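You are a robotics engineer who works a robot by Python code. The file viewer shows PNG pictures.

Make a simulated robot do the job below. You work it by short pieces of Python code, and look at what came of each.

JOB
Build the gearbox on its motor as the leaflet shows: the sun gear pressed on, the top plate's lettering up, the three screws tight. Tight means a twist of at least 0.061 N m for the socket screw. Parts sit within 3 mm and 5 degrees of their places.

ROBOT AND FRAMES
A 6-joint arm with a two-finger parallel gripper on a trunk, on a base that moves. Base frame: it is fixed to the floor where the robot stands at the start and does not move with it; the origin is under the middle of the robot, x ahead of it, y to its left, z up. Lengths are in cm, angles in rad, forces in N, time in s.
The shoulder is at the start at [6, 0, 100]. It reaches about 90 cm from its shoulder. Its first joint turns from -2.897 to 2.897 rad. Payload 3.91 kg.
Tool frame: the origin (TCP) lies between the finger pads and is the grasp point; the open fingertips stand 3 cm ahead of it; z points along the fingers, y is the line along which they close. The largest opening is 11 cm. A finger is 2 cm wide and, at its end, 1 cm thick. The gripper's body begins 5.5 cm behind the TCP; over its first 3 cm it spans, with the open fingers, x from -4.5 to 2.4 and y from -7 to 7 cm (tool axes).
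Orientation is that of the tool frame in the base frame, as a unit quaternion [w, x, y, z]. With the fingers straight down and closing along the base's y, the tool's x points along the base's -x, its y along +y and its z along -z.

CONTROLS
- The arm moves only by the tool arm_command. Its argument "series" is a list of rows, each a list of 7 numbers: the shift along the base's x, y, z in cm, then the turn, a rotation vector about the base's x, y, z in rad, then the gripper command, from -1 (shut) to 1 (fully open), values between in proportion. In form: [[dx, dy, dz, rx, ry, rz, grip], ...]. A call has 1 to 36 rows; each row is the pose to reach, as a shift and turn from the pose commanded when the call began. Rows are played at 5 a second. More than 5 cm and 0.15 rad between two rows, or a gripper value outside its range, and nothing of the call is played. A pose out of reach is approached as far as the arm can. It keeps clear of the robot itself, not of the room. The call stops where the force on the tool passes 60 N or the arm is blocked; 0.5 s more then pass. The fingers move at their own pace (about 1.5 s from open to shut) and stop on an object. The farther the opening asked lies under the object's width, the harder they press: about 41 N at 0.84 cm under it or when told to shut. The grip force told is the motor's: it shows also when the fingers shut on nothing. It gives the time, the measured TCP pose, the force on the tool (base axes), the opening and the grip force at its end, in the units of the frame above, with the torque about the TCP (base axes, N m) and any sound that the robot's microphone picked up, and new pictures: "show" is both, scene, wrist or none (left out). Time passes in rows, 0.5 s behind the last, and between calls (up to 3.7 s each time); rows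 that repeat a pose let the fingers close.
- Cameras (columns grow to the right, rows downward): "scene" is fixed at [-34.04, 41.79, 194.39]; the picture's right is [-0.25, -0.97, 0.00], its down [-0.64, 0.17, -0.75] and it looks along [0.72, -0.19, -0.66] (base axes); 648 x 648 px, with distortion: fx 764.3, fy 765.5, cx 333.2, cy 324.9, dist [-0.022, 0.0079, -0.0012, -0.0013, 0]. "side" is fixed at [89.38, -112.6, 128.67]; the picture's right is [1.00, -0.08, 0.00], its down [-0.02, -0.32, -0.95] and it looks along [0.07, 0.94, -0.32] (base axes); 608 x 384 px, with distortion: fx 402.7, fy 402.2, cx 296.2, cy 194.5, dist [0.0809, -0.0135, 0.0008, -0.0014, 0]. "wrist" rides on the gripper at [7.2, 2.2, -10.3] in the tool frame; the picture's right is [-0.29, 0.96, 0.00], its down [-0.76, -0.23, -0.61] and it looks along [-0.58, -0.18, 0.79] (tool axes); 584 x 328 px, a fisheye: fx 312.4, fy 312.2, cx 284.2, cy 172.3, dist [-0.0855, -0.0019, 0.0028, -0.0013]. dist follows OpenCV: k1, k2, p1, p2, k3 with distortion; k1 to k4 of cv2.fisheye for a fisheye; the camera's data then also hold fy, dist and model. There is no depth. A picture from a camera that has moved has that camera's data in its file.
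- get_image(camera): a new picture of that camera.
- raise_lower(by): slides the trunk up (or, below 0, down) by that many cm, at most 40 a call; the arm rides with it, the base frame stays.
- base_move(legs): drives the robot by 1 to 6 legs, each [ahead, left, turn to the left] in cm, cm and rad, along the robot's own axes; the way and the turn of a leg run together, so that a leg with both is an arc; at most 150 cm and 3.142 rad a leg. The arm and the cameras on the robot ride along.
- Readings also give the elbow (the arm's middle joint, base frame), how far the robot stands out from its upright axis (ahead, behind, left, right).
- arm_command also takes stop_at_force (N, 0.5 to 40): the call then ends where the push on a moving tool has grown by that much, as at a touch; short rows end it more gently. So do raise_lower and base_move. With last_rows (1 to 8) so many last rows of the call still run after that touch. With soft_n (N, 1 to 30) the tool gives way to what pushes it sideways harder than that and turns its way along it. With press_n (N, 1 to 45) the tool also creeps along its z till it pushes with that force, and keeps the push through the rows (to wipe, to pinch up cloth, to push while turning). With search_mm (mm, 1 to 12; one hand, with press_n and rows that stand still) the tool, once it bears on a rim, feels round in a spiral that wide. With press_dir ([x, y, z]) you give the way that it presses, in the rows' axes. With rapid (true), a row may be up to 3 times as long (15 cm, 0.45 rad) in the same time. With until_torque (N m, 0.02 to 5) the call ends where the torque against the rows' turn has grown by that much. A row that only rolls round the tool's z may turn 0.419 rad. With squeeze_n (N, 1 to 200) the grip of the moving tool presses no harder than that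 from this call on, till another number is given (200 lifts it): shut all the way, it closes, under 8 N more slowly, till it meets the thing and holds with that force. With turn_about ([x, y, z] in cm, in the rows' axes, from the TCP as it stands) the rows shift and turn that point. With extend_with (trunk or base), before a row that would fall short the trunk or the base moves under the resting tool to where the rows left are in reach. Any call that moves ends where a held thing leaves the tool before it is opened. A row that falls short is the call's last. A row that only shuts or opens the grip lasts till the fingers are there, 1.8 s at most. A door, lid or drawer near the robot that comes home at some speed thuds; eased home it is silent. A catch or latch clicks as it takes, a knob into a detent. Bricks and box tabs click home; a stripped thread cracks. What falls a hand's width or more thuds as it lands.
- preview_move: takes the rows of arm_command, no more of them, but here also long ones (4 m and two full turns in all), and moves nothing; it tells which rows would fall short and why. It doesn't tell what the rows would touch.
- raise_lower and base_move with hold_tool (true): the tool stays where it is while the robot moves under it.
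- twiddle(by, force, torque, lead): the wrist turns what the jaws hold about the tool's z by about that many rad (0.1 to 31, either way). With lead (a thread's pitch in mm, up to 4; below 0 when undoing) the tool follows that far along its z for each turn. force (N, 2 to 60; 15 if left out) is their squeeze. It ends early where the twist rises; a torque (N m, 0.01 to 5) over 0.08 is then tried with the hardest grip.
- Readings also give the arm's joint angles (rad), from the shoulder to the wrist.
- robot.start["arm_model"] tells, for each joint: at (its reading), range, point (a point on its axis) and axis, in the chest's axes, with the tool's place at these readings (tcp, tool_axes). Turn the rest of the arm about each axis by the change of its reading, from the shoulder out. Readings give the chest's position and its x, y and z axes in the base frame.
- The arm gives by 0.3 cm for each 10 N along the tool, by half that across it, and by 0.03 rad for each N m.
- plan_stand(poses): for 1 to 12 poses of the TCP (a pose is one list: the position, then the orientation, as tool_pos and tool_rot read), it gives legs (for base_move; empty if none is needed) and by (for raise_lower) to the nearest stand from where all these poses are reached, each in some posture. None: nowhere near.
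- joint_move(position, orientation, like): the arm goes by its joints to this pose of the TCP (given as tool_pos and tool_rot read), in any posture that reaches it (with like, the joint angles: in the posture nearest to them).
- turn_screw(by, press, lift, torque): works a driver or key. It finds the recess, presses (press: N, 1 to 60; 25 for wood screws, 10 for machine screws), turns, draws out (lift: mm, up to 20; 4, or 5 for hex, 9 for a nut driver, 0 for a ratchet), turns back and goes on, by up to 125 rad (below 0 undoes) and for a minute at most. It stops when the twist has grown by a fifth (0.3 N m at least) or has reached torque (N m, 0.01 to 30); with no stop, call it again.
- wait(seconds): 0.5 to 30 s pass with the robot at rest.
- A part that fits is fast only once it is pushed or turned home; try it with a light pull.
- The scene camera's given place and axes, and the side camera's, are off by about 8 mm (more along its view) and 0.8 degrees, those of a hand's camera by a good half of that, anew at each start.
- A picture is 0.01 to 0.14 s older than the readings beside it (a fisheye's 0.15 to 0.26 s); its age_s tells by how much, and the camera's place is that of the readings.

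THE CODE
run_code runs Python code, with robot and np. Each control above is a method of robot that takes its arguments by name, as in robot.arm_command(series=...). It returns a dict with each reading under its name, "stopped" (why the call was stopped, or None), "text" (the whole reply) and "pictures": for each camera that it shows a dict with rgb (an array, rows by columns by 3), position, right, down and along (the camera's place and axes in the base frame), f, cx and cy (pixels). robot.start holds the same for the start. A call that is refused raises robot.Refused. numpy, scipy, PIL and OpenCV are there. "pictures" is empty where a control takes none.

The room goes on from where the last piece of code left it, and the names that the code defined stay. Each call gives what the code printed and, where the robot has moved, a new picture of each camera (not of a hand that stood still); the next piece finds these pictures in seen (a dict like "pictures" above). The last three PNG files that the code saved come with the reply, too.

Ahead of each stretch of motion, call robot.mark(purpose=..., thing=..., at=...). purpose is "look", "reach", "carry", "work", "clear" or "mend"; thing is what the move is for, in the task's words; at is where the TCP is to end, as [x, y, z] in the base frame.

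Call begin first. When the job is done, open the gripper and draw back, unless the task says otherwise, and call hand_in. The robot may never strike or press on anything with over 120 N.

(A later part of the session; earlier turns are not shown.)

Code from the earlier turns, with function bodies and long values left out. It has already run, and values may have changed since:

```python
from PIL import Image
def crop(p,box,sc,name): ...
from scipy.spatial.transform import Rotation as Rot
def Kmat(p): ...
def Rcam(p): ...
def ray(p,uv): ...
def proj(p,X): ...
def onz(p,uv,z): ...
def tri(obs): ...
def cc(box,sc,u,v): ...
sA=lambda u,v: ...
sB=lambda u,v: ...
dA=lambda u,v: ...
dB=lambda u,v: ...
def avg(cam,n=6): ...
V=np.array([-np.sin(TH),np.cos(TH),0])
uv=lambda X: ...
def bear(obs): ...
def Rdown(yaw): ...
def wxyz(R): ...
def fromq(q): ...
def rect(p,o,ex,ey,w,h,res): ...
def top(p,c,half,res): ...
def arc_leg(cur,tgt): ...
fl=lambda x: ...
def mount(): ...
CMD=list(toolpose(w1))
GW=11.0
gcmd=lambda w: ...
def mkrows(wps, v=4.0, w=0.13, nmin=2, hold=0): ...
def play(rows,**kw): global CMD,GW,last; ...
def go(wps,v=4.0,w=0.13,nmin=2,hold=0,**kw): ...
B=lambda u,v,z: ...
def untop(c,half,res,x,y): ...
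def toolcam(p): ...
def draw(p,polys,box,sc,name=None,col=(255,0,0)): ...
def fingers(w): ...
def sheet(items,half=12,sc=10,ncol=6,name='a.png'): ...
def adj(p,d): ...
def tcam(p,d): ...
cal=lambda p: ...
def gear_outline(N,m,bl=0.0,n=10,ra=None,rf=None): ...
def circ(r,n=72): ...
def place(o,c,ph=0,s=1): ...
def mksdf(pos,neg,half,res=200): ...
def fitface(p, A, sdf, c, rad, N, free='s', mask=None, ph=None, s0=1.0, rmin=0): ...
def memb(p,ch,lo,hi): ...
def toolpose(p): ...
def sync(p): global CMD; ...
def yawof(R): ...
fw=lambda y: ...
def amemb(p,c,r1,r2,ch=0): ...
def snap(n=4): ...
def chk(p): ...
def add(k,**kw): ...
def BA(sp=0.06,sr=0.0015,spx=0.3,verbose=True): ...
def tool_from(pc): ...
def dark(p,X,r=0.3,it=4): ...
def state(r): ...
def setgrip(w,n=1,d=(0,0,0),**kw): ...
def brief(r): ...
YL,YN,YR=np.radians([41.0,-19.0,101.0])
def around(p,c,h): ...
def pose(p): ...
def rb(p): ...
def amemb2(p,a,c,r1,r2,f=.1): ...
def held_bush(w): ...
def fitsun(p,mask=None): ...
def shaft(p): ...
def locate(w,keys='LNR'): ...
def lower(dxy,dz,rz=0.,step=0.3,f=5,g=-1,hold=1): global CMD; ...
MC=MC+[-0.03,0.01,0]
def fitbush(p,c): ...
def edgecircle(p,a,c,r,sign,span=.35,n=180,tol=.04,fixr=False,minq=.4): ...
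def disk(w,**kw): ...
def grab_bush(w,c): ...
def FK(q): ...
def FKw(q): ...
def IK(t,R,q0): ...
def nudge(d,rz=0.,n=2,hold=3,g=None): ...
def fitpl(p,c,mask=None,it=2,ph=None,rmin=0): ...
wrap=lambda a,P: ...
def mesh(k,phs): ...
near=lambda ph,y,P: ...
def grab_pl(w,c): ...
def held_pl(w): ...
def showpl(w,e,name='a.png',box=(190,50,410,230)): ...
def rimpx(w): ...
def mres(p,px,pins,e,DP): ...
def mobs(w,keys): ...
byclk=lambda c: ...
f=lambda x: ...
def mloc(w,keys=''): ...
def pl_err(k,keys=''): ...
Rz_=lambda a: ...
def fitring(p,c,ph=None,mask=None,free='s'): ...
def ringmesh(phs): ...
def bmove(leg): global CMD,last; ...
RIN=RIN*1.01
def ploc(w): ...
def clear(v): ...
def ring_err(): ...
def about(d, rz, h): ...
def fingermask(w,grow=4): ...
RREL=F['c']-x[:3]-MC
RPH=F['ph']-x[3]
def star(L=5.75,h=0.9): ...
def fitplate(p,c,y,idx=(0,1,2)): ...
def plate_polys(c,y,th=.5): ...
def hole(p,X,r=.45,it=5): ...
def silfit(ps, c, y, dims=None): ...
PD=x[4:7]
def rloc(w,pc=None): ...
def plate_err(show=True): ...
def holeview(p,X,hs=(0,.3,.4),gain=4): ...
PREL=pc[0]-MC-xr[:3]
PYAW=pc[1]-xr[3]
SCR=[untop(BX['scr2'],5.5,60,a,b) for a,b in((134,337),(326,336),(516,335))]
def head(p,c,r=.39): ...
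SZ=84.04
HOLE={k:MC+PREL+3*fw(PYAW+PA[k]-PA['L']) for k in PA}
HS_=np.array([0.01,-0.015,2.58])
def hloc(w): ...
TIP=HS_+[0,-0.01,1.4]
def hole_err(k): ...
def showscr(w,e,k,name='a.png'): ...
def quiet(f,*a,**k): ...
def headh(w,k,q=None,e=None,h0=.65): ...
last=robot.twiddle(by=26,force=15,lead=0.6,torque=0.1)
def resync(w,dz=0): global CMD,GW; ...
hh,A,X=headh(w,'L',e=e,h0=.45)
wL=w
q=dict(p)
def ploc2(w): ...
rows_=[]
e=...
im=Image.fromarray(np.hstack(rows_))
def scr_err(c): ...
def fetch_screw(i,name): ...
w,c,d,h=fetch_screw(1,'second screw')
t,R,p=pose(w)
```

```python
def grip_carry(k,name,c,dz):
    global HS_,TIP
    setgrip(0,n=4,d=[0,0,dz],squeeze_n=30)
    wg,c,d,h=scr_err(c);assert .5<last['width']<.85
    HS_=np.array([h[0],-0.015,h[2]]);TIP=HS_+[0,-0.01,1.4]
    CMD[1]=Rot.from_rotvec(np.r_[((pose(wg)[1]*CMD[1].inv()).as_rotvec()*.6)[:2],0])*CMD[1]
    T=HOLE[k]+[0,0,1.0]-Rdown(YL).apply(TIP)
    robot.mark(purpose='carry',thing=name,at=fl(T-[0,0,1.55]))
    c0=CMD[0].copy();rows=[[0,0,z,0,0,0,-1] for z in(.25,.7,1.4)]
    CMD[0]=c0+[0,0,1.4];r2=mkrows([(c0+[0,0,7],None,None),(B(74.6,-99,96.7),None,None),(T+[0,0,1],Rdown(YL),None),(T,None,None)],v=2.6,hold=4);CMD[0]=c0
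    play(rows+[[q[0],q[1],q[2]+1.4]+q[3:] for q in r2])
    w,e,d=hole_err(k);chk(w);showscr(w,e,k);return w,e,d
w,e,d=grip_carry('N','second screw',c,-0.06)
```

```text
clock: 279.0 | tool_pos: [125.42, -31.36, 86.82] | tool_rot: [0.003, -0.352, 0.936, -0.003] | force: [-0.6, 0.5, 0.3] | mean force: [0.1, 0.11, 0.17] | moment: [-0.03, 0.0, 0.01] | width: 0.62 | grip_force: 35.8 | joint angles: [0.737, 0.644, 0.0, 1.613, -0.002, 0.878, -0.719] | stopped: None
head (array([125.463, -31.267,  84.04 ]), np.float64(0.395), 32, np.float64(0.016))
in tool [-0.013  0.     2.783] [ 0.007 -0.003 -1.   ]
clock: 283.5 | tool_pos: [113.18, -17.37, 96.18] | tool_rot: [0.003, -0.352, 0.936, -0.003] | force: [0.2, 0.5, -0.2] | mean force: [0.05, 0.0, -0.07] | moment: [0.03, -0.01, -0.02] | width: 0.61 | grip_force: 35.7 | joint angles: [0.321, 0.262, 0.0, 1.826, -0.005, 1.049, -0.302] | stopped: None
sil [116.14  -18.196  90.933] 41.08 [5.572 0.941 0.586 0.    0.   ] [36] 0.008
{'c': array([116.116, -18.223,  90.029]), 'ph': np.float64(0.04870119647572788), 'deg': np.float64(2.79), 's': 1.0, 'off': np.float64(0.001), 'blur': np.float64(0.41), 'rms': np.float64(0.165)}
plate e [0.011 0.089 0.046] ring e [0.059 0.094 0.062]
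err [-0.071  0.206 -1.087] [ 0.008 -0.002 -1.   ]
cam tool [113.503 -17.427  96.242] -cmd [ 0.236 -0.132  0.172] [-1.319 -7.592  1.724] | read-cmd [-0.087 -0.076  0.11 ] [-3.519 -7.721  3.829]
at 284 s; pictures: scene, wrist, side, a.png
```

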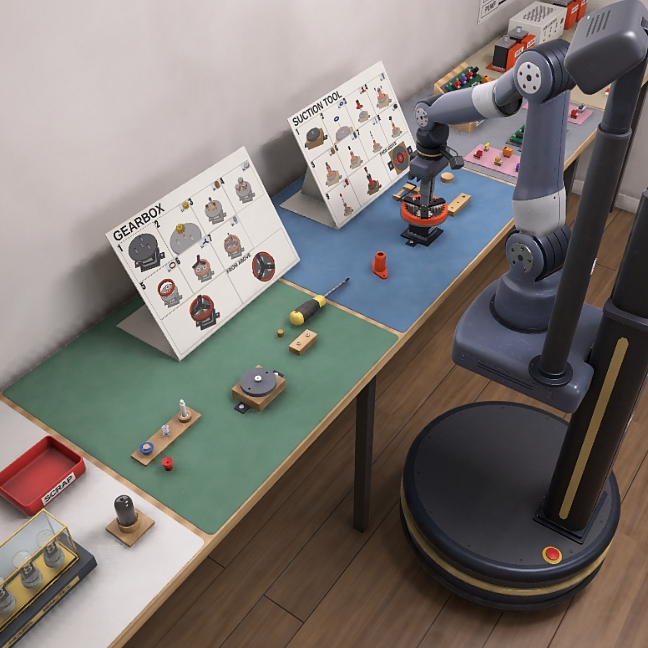

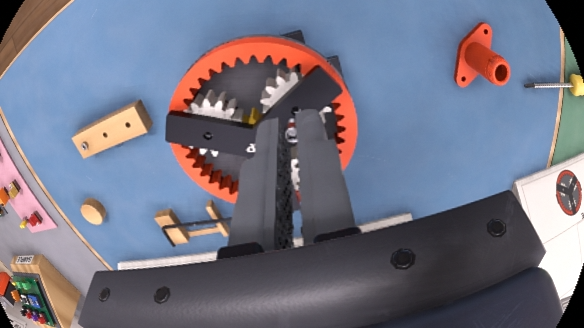

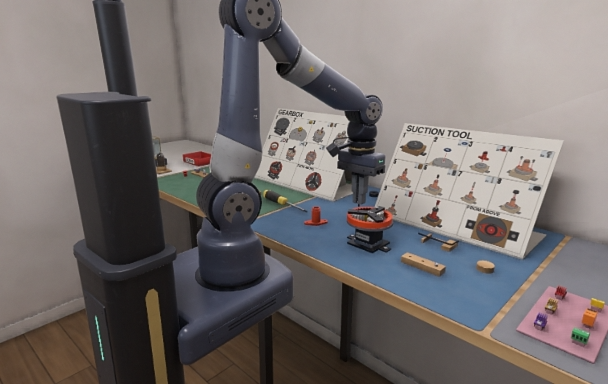

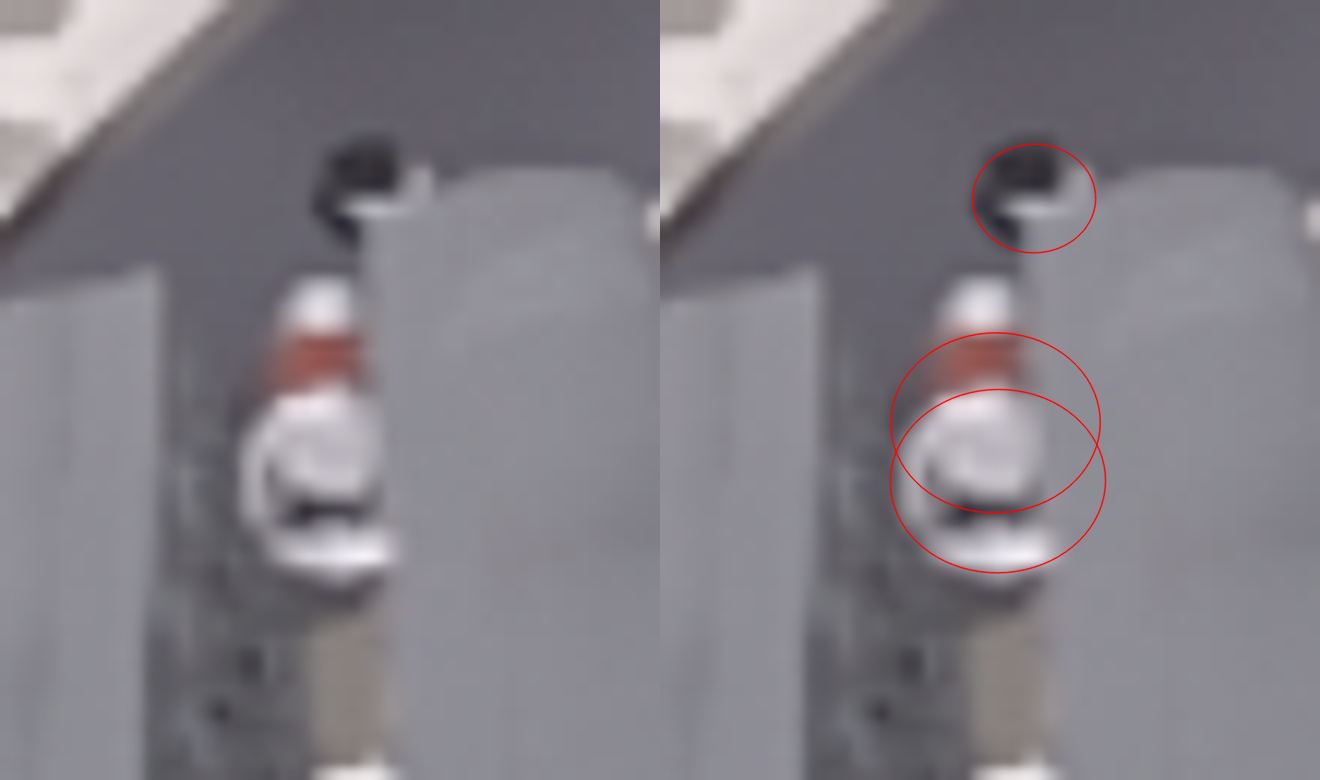

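```python
def hloc(w):
    t,R,p=pose(w);x=quiet(silfit,[p],MC+PREL,PYAW,PD);pc=(x[:3]+np.r_[x[7:9],0],x[3]);xr=quiet(rloc,w,pc);e1=pc[0]-MC-PREL;print('plate e',e1,'ring e',xr[:3]);return e1*.8+xr[:3]*.2
d=d+[-.02,0,0]
nudge(np.r_[d[:2]*.55,d[2]+.3]+[.02,0,0],rz=[0.002,0.006,0],n=3)
w,e,d=hole_err('N')
if np.linalg.norm(d[:2])>0.07:
    nudge(np.r_[d[:2]*.55,min(-.05,d[2]+.03)]);w,e,d=hole_err('N')
assert np.linalg.norm(d[:2])<0.125
r=lower(d*.45,-d[2]+.75,step=.1,f=4,hold=2)
w,e,d=hole_err('N');showscr(w,e,'N')
```

```text
clock: 284.8 | tool_pos: [113.4, -17.22, 95.27] | tool_rot: [-0.002, -0.352, 0.936, 0.0] | force: [0.0, 0.0, 0.4] | mean force: [0.03, -0.04, -0.3] | moment: [0.02, 0.0, 0.0] | width: 0.61 | grip_force: 35.8 | joint angles: [0.319, 0.281, 0.0, 1.831, 0.002, 1.03, -0.304] | stopped: None
plate e [ 0.009  0.058 -0.024] ring e [ 0.072  0.061 -0.04 ]
err [-0.066  0.034 -0.252] [-0.003 -0.    -1.   ]
clock: 285.9 | tool_pos: [113.22, -17.31, 95.17] | tool_rot: [-0.002, -0.352, 0.936, 0.0] | force: [0.7, 0.9, 0.2] | mean force: [-0.05, -0.12, 0.19] | moment: [0.0, 0.03, -0.02] | width: 0.61 | grip_force: 35.6 | joint angles: [0.319, 0.286, 0.0, 1.834, 0.002, 1.023, -0.304] | stopped: None
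plate e [-0.047 -0.003  0.075] ring e [-0.002  0.008  0.097]
err [-0.059 -0.006 -0.051] [-0.003 -0.001 -1.   ]
clock: 288.0 | tool_pos: [113.14, -17.35, 94.67] | tool_rot: [0.002, -0.352, 0.936, 0.0] | force: [1.1, 1.2, -0.9] | moment: [0.03, -0.04, -0.03] | width: 0.61 | grip_force: 36.1 | joint angles: [0.319, 0.286, 0.0, 1.85, 0.0, 1.0, -0.302] | stopped in row 8: the force on the tool changed by as much as was asked; the commanded pose now lies on the row's line, as far along as the tool got | stopped: stopped in row 8: the force on the tool changed by as much as was asked; the commanded pose now lies on the row's line, as far along as the tool got
plate e [-0.127  0.014  0.003] ring e [-0.074  0.02   0.022]
err [-0.     0.048  0.455] [ 0.003  0.    -1.   ]
at 288 s; pictures: scene, wrist, side, a.png
```

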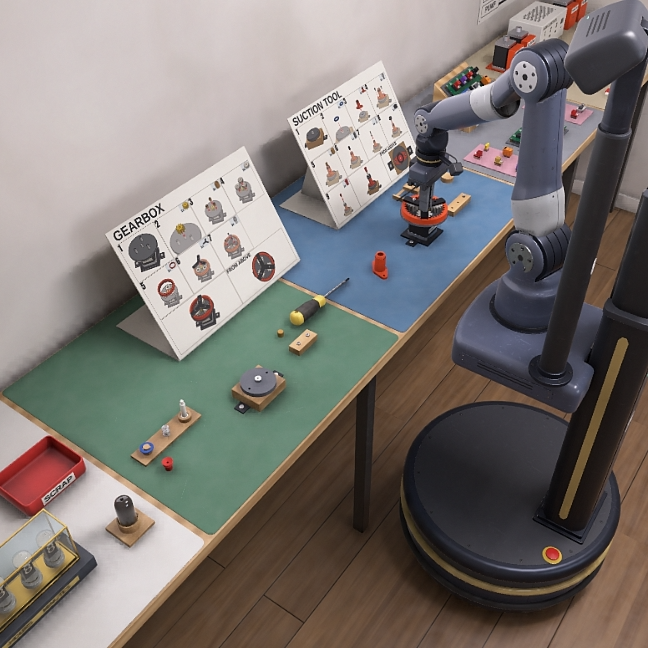

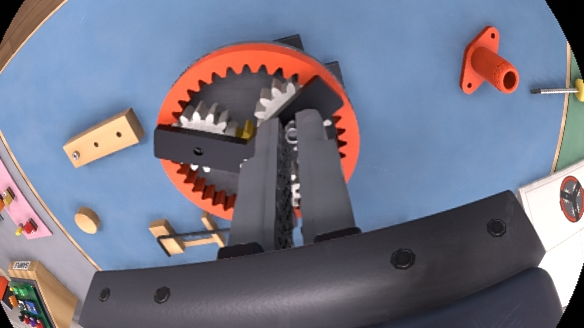

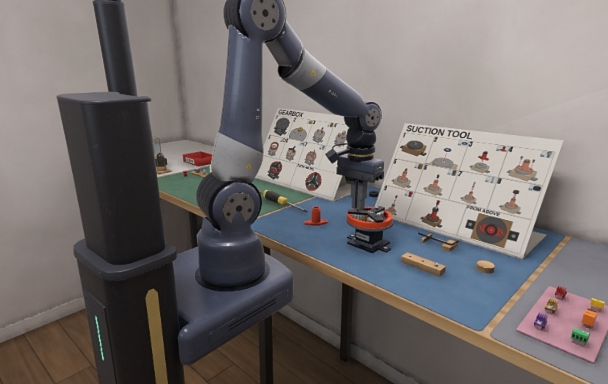

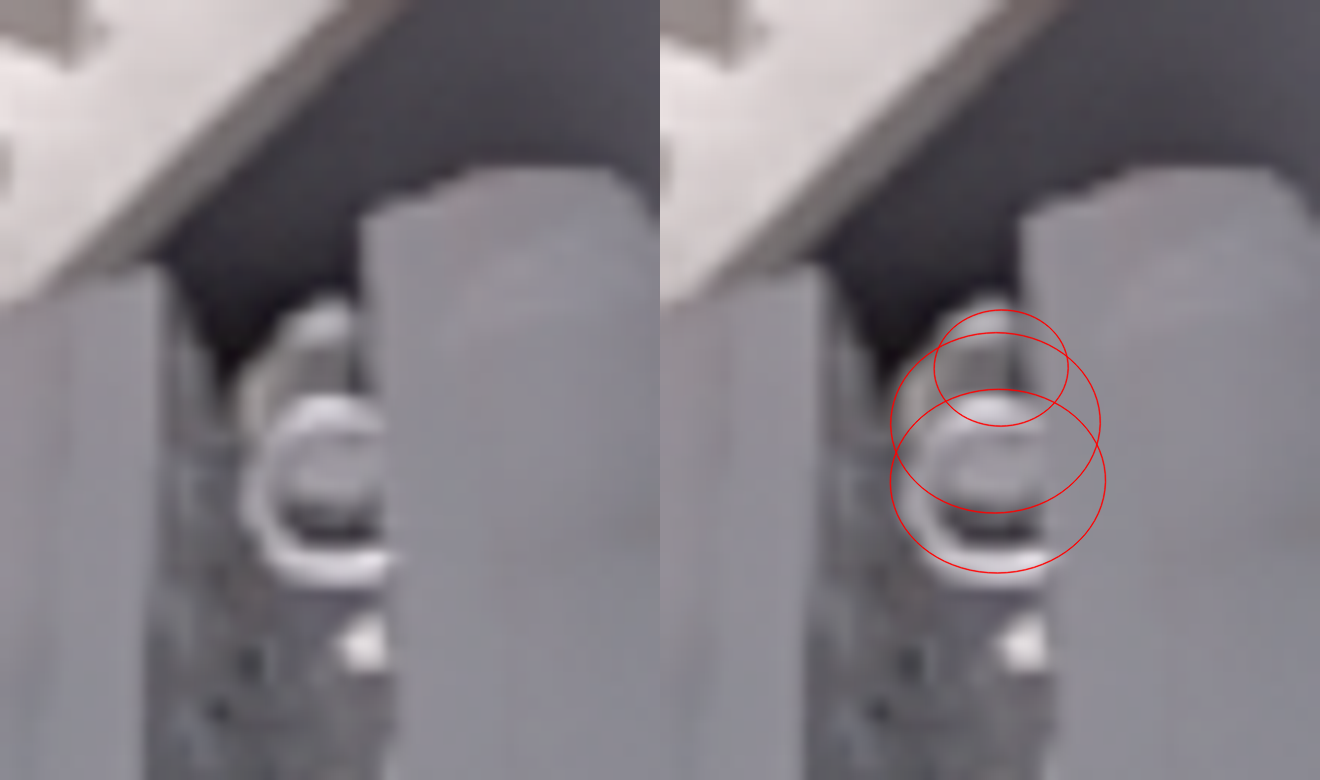

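```python
r=lower([0.025,0.035],0.42,step=.08,f=4.5,hold=2)
w,e,d=hole_err('N');showscr(w,e,'N')
```

```text
clock: 289.6 | tool_pos: [113.19, -17.32, 94.49] | tool_rot: [-0.001, -0.351, 0.936, 0.001] | force: [0.2, -1.3, 0.8] | moment: [-0.06, -0.01, -0.01] | width: 0.61 | grip_force: 36.0 | joint angles: [0.321, 0.297, 0.0, 1.845, 0.003, 1.002, -0.307] | stopped in row 5: the force on the tool changed by as much as was asked; the commanded pose now lies on the row's line, as far along as the tool got | stopped: stopped in row 5: the force on the tool changed by as much as was asked; the commanded pose now lies on the row's line, as far along as the tool got
plate e [-0.037  0.111 -0.026] ring e [0.005 0.121 0.017]
err [0.016 0.062 0.599] [-0.003  0.002 -1.   ]
at 290 s; pictures: scene, wrist, side, a.png
```

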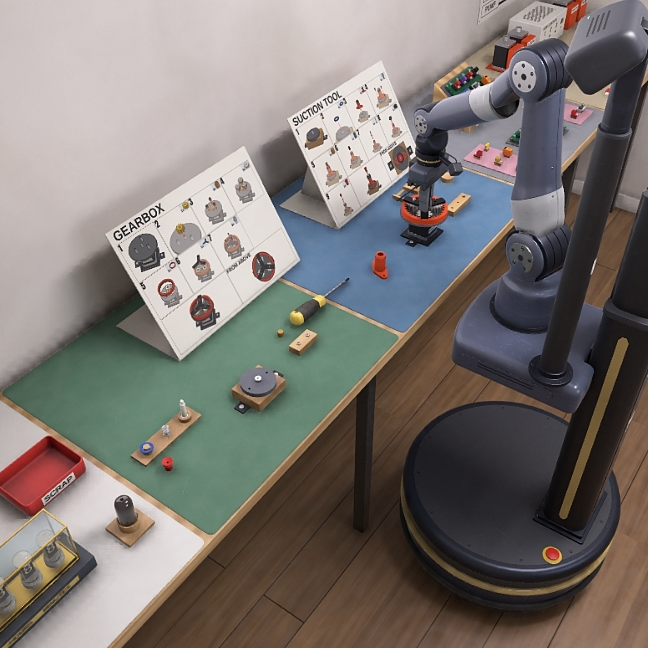

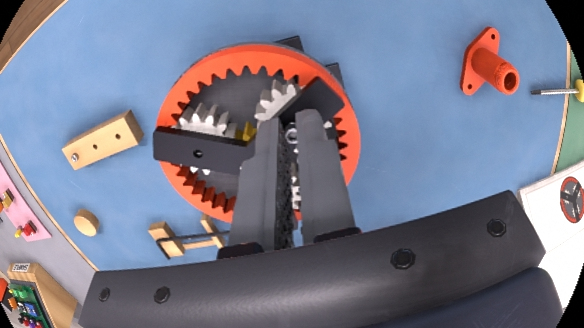

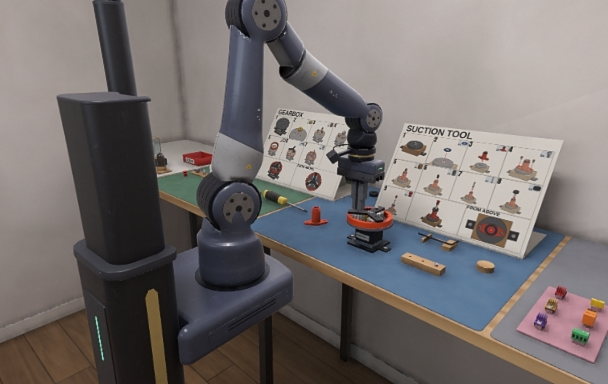

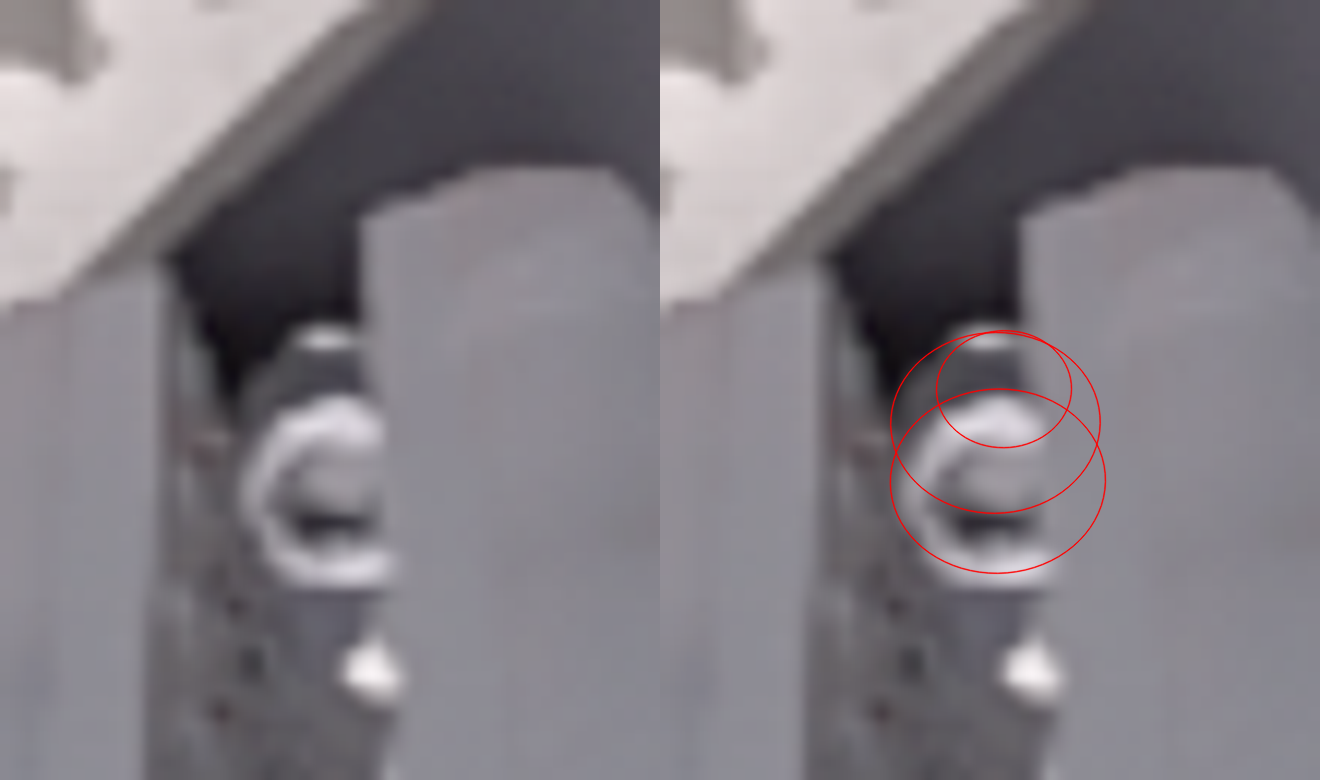

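```python
def headh(w,k,q=None,e=None,h0=.65):
    t,R,p=pose(w);e=quiet(ploc2,w)[0] if e is None else e;A=HOLE[k]+e
    if q is None: q=proj(p,head(p,A+[0,0,h0]))
    D=ray(p,q);o=p['position'];s=((A-o)[:2]@D[:2])/(D[:2]@D[:2]);X=o+s*D
    print(k,'head top above plate %.3f'%(X[2]-A[2]),'side miss',(X-A)[:2],'| head in tool',R.inv().apply(X-t),'tips above plate %.3f'%(t[2]-3-A[2]));return X[2]-A[2],A,X
headh(w,'N',cc((265,95),12,340,492))
headh(byclk(190.7),'L',cc((265,95),12,332,492));headh(byclk(219.3),'L');headh(wL,'L',h0=.4)
robot.mark(purpose='work',thing='second screw',at=fl(np.array(last['tool_pos'])-[0,0,.45]))
last=robot.twiddle(by=18.85,force=15,lead=1.0);brief(last)
w=snap(6);t,R,p=pose(w);hh,A,X=headh(w,'N',h0=.6)
crop(w,(200,70,390,210),7,'a.png')
```

```text
N head top above plate 0.829 side miss [ 0.017 -0.032] | head in tool [-0.048 -0.016  2.764] tips above plate 0.593
L head top above plate 0.811 side miss [ 0.02 -0.04] | head in tool [ 0.045 -0.023  2.618] tips above plate 0.429
head (array([118.423, -16.306,  91.429]), np.float64(0.393), 44, np.float64(0.013))
L head top above plate 0.690 side miss [ 0.011 -0.022] | head in tool [0.01  0.057 2.601] tips above plate 0.291
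head (array([118.444, -16.228,  91.322]), np.float64(0.399), 48, np.float64(0.01))
L head top above plate 0.370 side miss [0.013 0.001] | head in tool [-0.064 -0.004  5.281] tips above plate 2.651
clock: 330.8 | tool_pos: [113.27, -17.27, 94.14] | tool_rot: [0.001, -0.343, 0.939, 0.001] | force: [-0.4, 0.1, 0.2] | mean force: [-0.04, -0.69, 0.05] | moment: [0.01, -0.01, -0.01] | width: 1.33 | grip_force: 0.1 | joint angles: [0.319, 0.298, 0.0, 1.85, 0.0, 0.988, -0.286] | fingers rolled: 18.85 | strokes: 8 | stopped: None
head (array([113.264, -17.331,  91.415]), np.float64(0.396), 48, np.float64(0.009))
N head top above plate 0.627 side miss [ 0.016 -0.032] | head in tool [ 0.083 -0.025  2.738] tips above plate 0.365
at 331 s; pictures: scene, wrist, side, a.png
```

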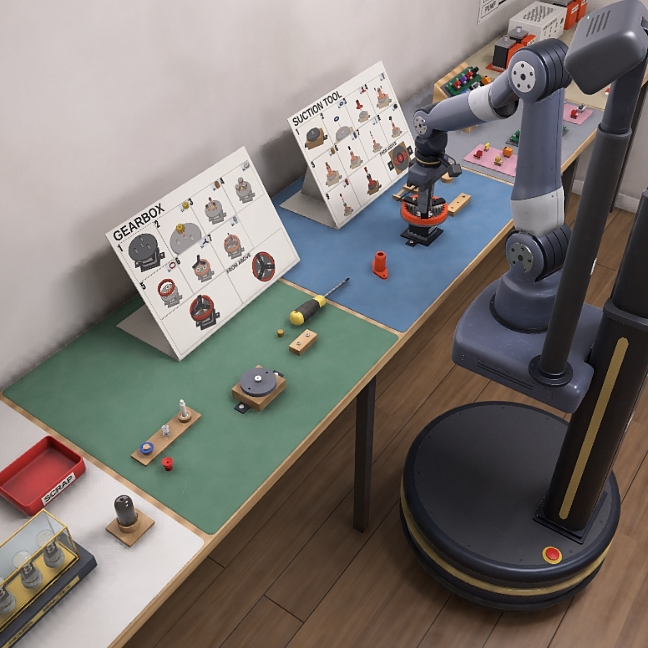

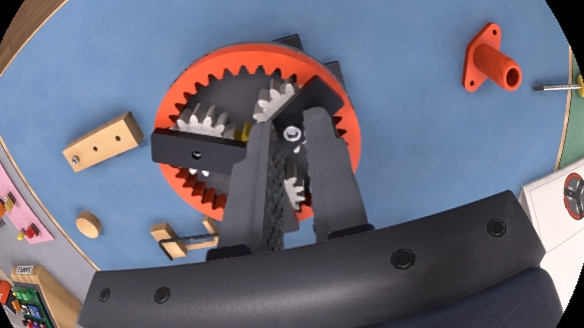

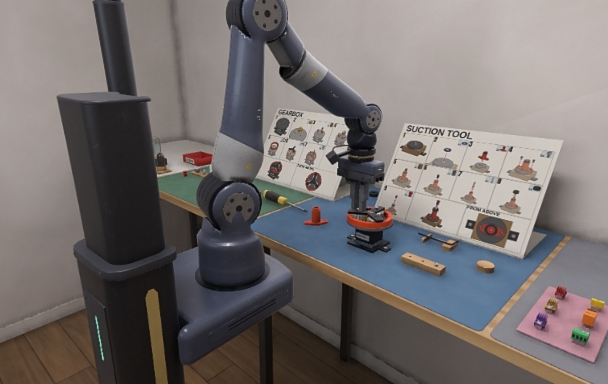

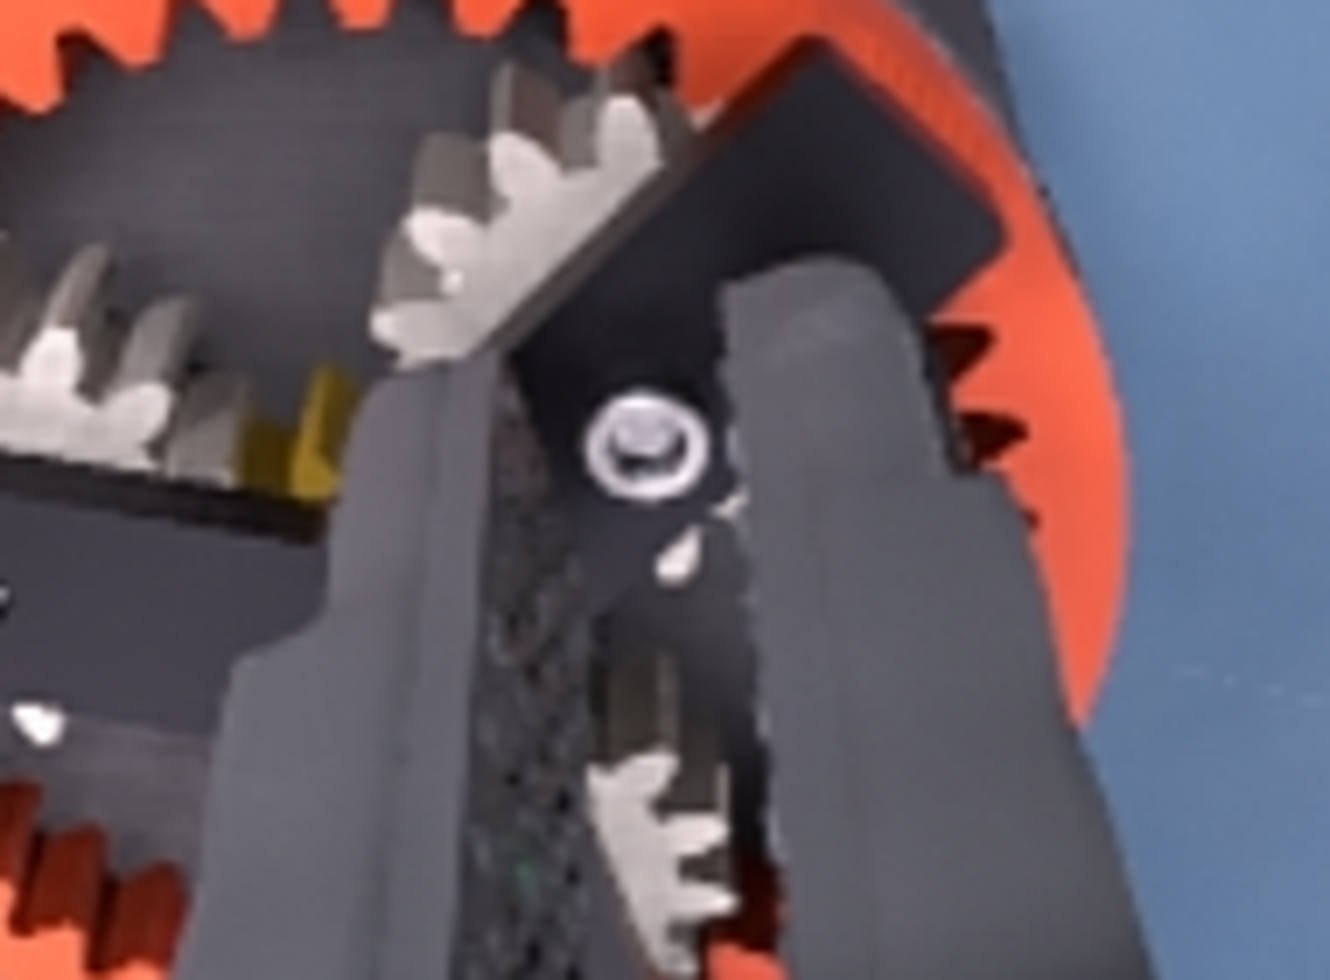

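```python
import inspect
last=robot.twiddle(by=22,force=15,lead=0.95,torque=0.1); brief(last)
w=snap(6); headh(w,'N',h0=.45)
```

```text
clock: 364.7 | tool_pos: [113.38, -17.39, 94.18] | tool_rot: [0.001, -0.309, 0.951, 0.004] | force: [0.2, -1.0, 0.0] | mean force: [-0.27, -0.01, 0.55] | moment: [0.03, -0.02, 0.02] | width: 1.33 | grip_force: 0.2 | joint angles: [0.325, 0.3, 0.0, 1.854, 0.007, 0.983, -0.222] | fingers rolled: 13.666 | strokes: 7 | stopped: the twist at the wrist rose to the torque asked for | stopped: the twist at the wrist rose to the torque asked for
head (array([113.303, -17.362,  91.431]), np.float64(0.384), 33, np.float64(0.015))
N head top above plate 0.504 side miss [ 0.016 -0.038] | head in tool [0.098 0.004 2.714] tips above plate 0.219
at 365 s; pictures: scene, wrist, side
```

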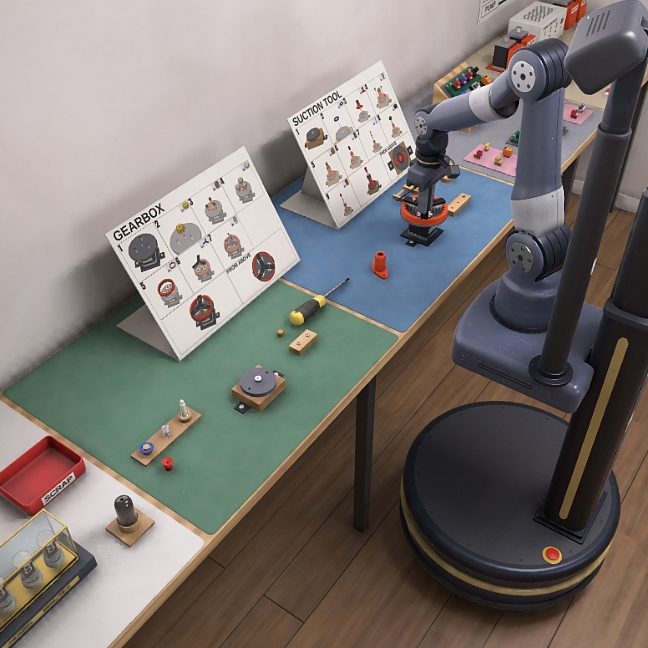

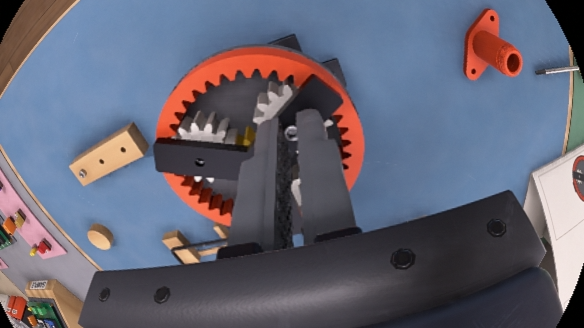

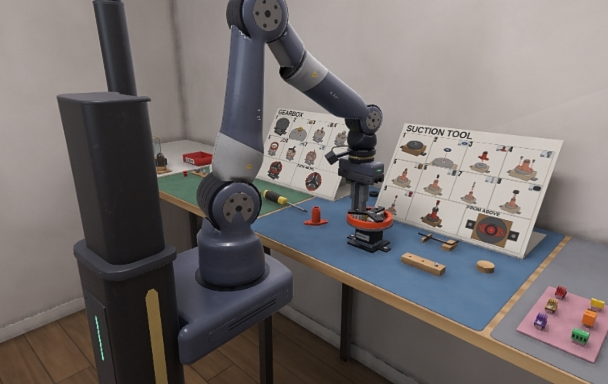

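```python
resync(w,-.05)
robot.mark(purpose='clear',thing='second screw',at=fl(CMD[0]+[0,0,2.5]))
go([(CMD[0]+[0,0,2.5],None,2.0)],v=2,hold=3)
w2done=snap(6)
w,c,d,h=fetch_screw(2,'third screw')
print(c,d,h)
im=Image.fromarray(w2done['rgb'].astype(np.uint8)).crop((170,40,400,240)).resize((920,800),Image.LANCZOS); im.save('b.png')
```

```text
clock: 365.8 | tool_pos: [113.02, -17.38, 96.81] | tool_rot: [0.001, -0.309, 0.951, 0.004] | force: [-0.2, 0.0, 0.4] | mean force: [-0.33, -0.25, -0.12] | moment: [0.01, 0.0, -0.01] | width: 2.02 | grip_force: 0.0 | joint angles: [0.321, 0.25, 0.0, 1.819, 0.007, 1.07, -0.216] | stopped: None
clock: 368.7 | tool_pos: [127.22, -33.66, 88.31] | tool_rot: [0.001, -0.349, 0.937, 0.004] | force: [-0.6, -0.2, -1.1] | mean force: [0.38, -0.16, -0.11] | moment: [0.0, 0.0, 0.0] | width: 2.02 | grip_force: 0.1 | joint angles: [0.794, 0.656, 0.0, 1.529, 0.01, 0.955, -0.777] | stopped: None
head (array([127.526, -33.685,  84.04 ]), np.float64(0.385), 46, np.float64(0.013))
in tool [-0.125 -0.197  4.215] [-0.     0.008 -1.   ]
cam tool [127.387 -33.646  88.201] -cmd [-0.186  0.08  -0.09 ] [ 8.524 -0.401 -3.947] | read-cmd [-0.353  0.066  0.018] [ 8.195  0.928 -2.492]
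clock: 370.0 | tool_pos: [127.56, -33.74, 86.9] | tool_rot: [0.001, -0.349, 0.937, 0.004] | force: [-0.5, 0.6, 0.5] | mean force: [-0.16, -0.22, -0.02] | moment: [-0.02, -0.01, 0.0] | width: 2.02 | grip_force: 0.0 | joint angles: [0.792, 0.688, 0.0, 1.527, 0.01, 0.925, -0.777] | stopped: None
head (array([127.615, -33.691,  84.04 ]), np.float64(0.385), 47, np.float64(0.016))
in tool [ 0.042 -0.004  2.894] [-0.001  0.008 -1.   ]
clock: 371.1 | tool_pos: [127.55, -33.78, 86.68] | tool_rot: [0.002, -0.352, 0.936, 0.004] | force: [1.7, -0.1, 0.4] | mean force: [-0.05, 0.11, 0.28] | moment: [0.01, 0.0, 0.01] | width: 1.52 | grip_force: 0.0 | joint angles: [0.792, 0.693, 0.0, 1.529, 0.01, 0.922, -0.785] | stopped: None
head (array([127.525, -33.786,  84.04 ]), np.float64(0.39), 48, np.float64(0.01))
in tool [ 0.137 -0.011  2.595] [ 0.     0.008 -1.   ]
[127.525 -33.786  84.04 ] [-0.109 -0.084  0.025] [ 0.137 -0.011  2.595]
at 371 s; pictures: scene, wrist, side, b.png
```

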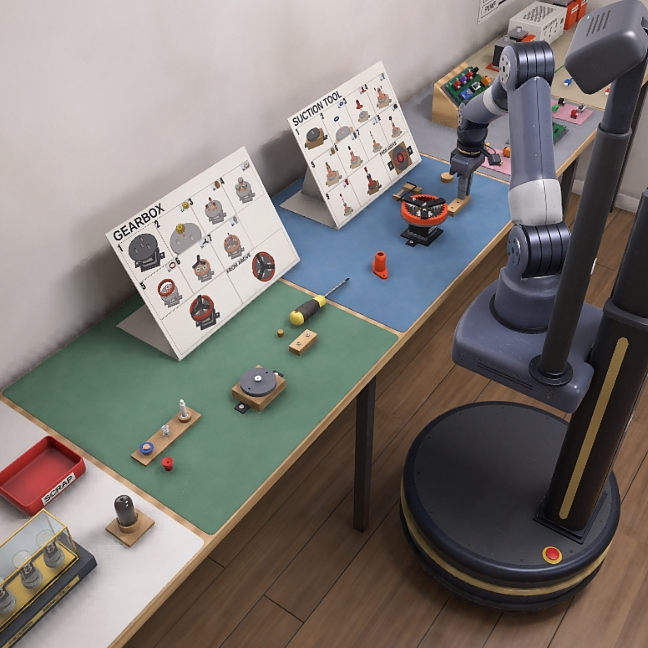

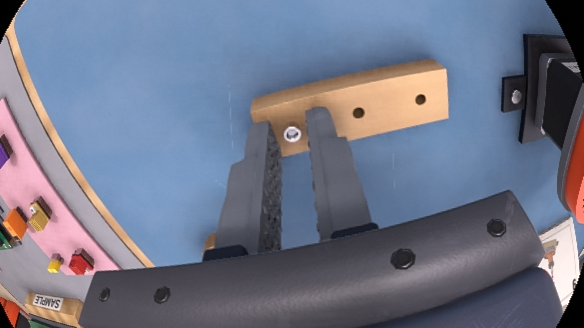

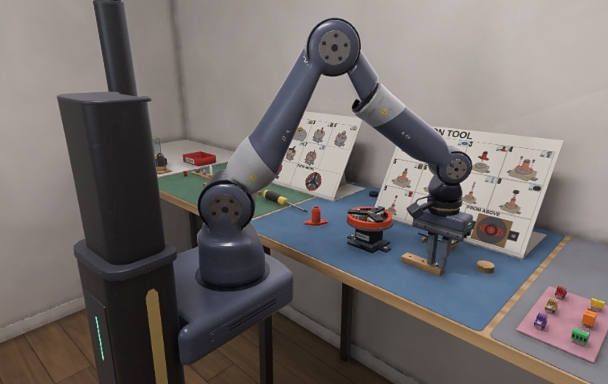

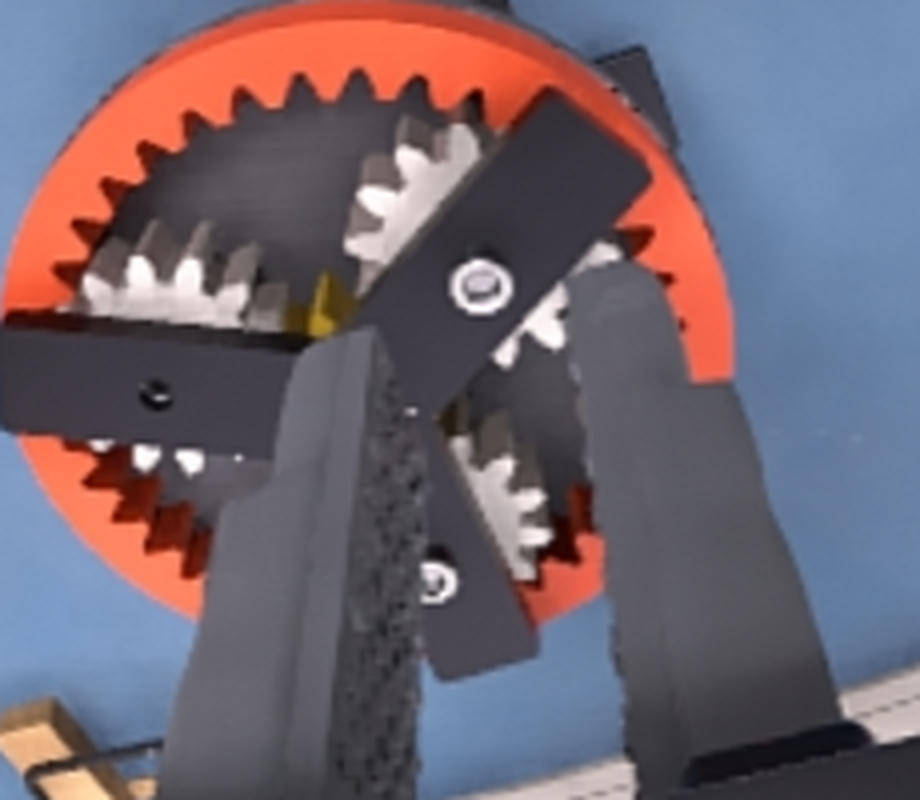

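```python
def grip_carry(k,name,c,dd):
    global HS_,TIP
    setgrip(0,n=4,d=dd,squeeze_n=30)
    wg,c,d,h=scr_err(c);assert .5<last['width']<.85
    HS_=np.array([h[0],-0.015,h[2]]);TIP=HS_+[0,-0.01,1.4]
    CMD[1]=Rot.from_rotvec(np.r_[((pose(wg)[1]*CMD[1].inv()).as_rotvec()*.6)[:2],0])*CMD[1]
    T=HOLE[k]+[0,0,1.0]-Rdown(YL).apply(TIP)
    robot.mark(purpose='carry',thing=name,at=fl(T-[0,0,1.55]))
    c0=CMD[0].copy();rows=[[0,0,z,0,0,0,-1] for z in(.25,.7,1.4)]
    CMD[0]=c0+[0,0,1.4];r2=mkrows([(c0+[0,0,7],None,None),(B(74.6,-99,96.7),None,None),(T+[0,0,1],Rdown(YL),None),(T,None,None)],v=2.6,hold=4);CMD[0]=c0
    play(rows+[[q[0],q[1],q[2]+1.4]+q[3:] for q in r2])
    w,e,d=hole_err(k);chk(w);showscr(w,e,k);return w,e,d
w,e,d=grip_carry('R','third screw',c,[-0.05,-0.04,0.0])
```

```text
clock: 372.5 | tool_pos: [127.48, -33.74, 86.64] | tool_rot: [0.001, -0.353, 0.936, 0.003] | force: [-0.3, 0.0, 1.2] | mean force: [0.01, -0.23, 0.24] | moment: [0.0, -0.02, 0.02] | width: 0.66 | grip_force: 37.1 | joint angles: [0.792, 0.693, 0.0, 1.529, 0.009, 0.923, -0.785] | stopped: None
head (array([127.465, -33.748,  84.04 ]), np.float64(0.388), 32, np.float64(0.013))
in tool [0.102 0.009 2.564] [-0.001  0.007 -1.   ]
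clock: 376.4 | tool_pos: [116.65, -21.13, 95.9] | tool_rot: [0.001, -0.353, 0.936, 0.003] | force: [-0.8, -1.4, -0.4] | mean force: [0.26, -0.1, -0.09] | moment: [0.02, 0.02, 0.0] | width: 0.66 | grip_force: 36.6 | joint angles: [0.456, 0.318, 0.0, 1.766, 0.009, 1.056, -0.447] | stopped: None
plate e [0.039 0.079 0.036] ring e [0.044 0.115 0.076]
err [ 0.025 -0.065 -1.001] [-0.001  0.007 -1.   ]
cam tool [116.903 -20.915  95.893] -cmd [0.146 0.23  0.042] [8.014 2.027 5.582] | read-cmd [-0.108  0.015  0.049] [6.318 0.228 5.7  ]
at 376 s; pictures: scene, wrist, side, a.png
```

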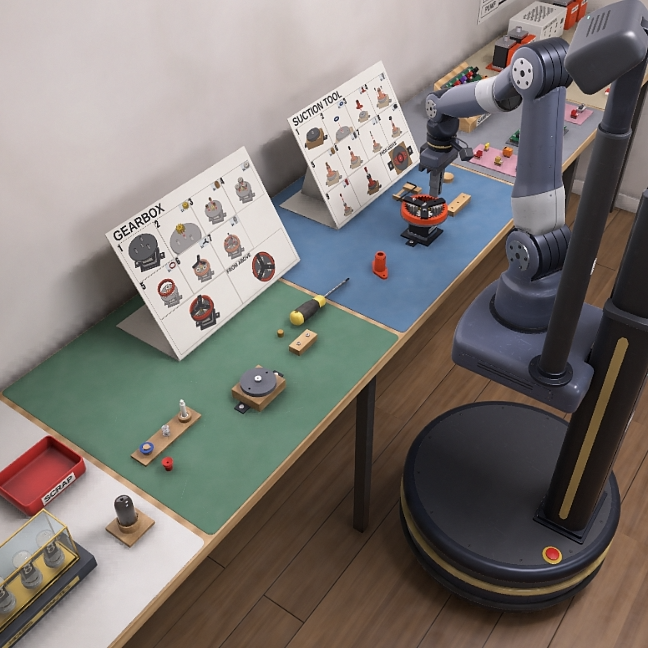

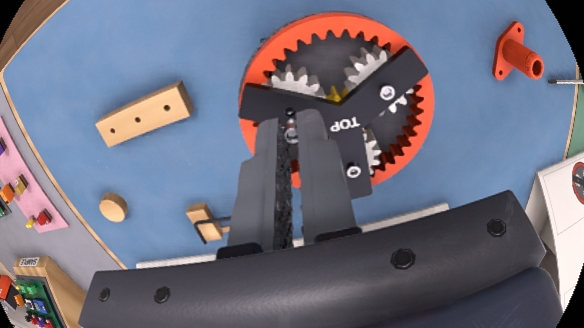

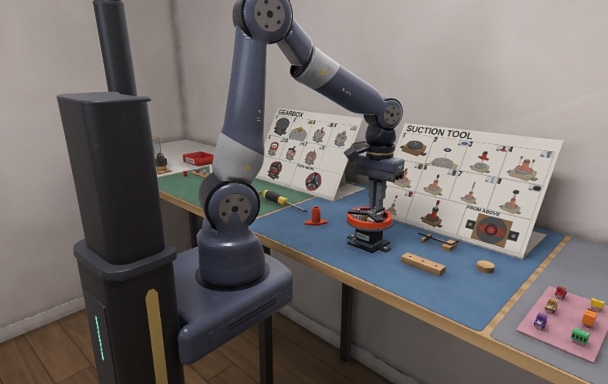

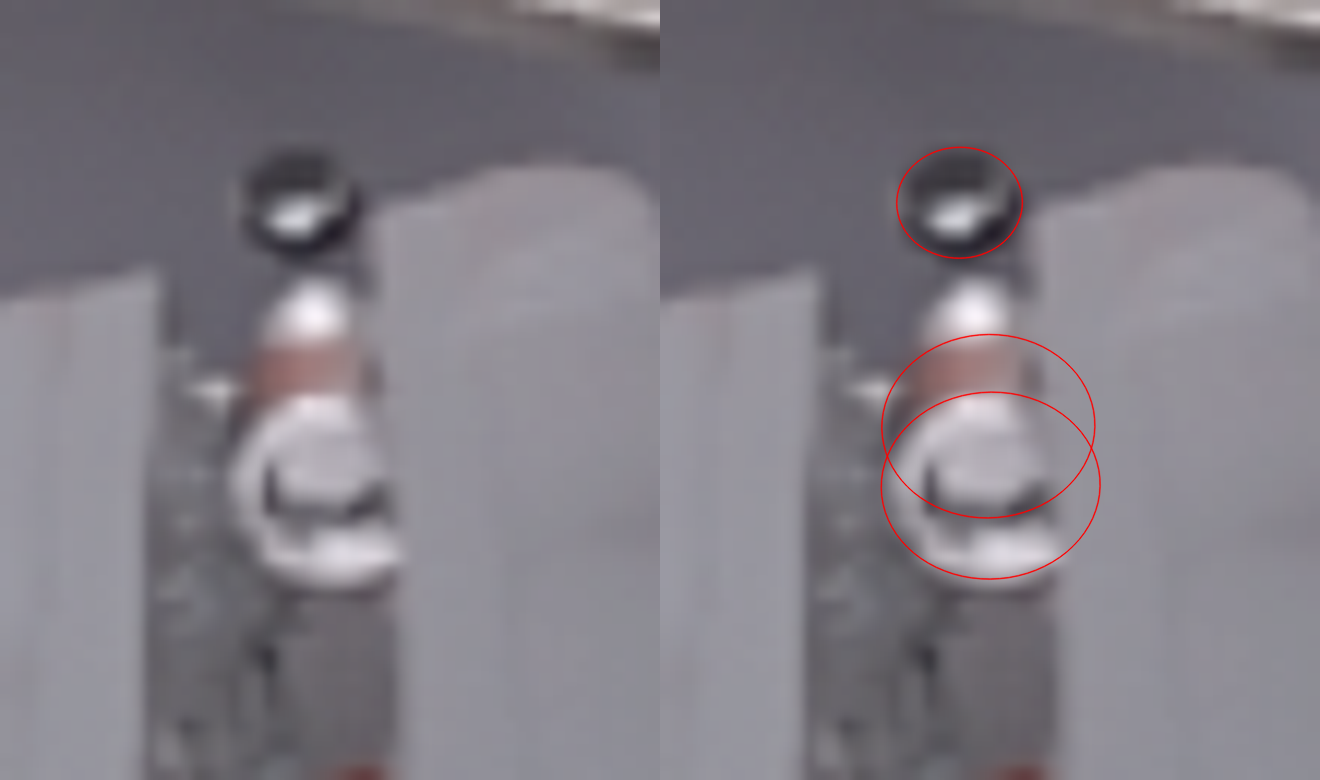

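```python
nudge(np.r_[d[:2]*.55,d[2]+.3],n=3); w,e,d=hole_err('R')
if np.linalg.norm(d[:2])<=0.08:
    r=lower(d*.45,-d[2]+.75,step=.1,f=4,hold=2)
    w,e,d=hole_err('R')
showscr(w,e,'R')
```

```text
clock: 377.7 | tool_pos: [116.69, -21.02, 95.25] | tool_rot: [0.001, -0.353, 0.936, 0.003] | force: [-0.3, 0.2, 0.5] | mean force: [0.12, 0.23, -0.4] | moment: [-0.01, -0.04, -0.01] | width: 0.66 | grip_force: 37.0 | joint angles: [0.457, 0.333, 0.0, 1.773, 0.009, 1.033, -0.447] | stopped: None
plate e [-0.091 -0.027  0.1  ] ring e [-0.083  0.013  0.145]
err [-0.088 -0.119 -0.242] [-0.001  0.006 -1.   ]
at 378 s; pictures: scene, wrist, side, a.png
```

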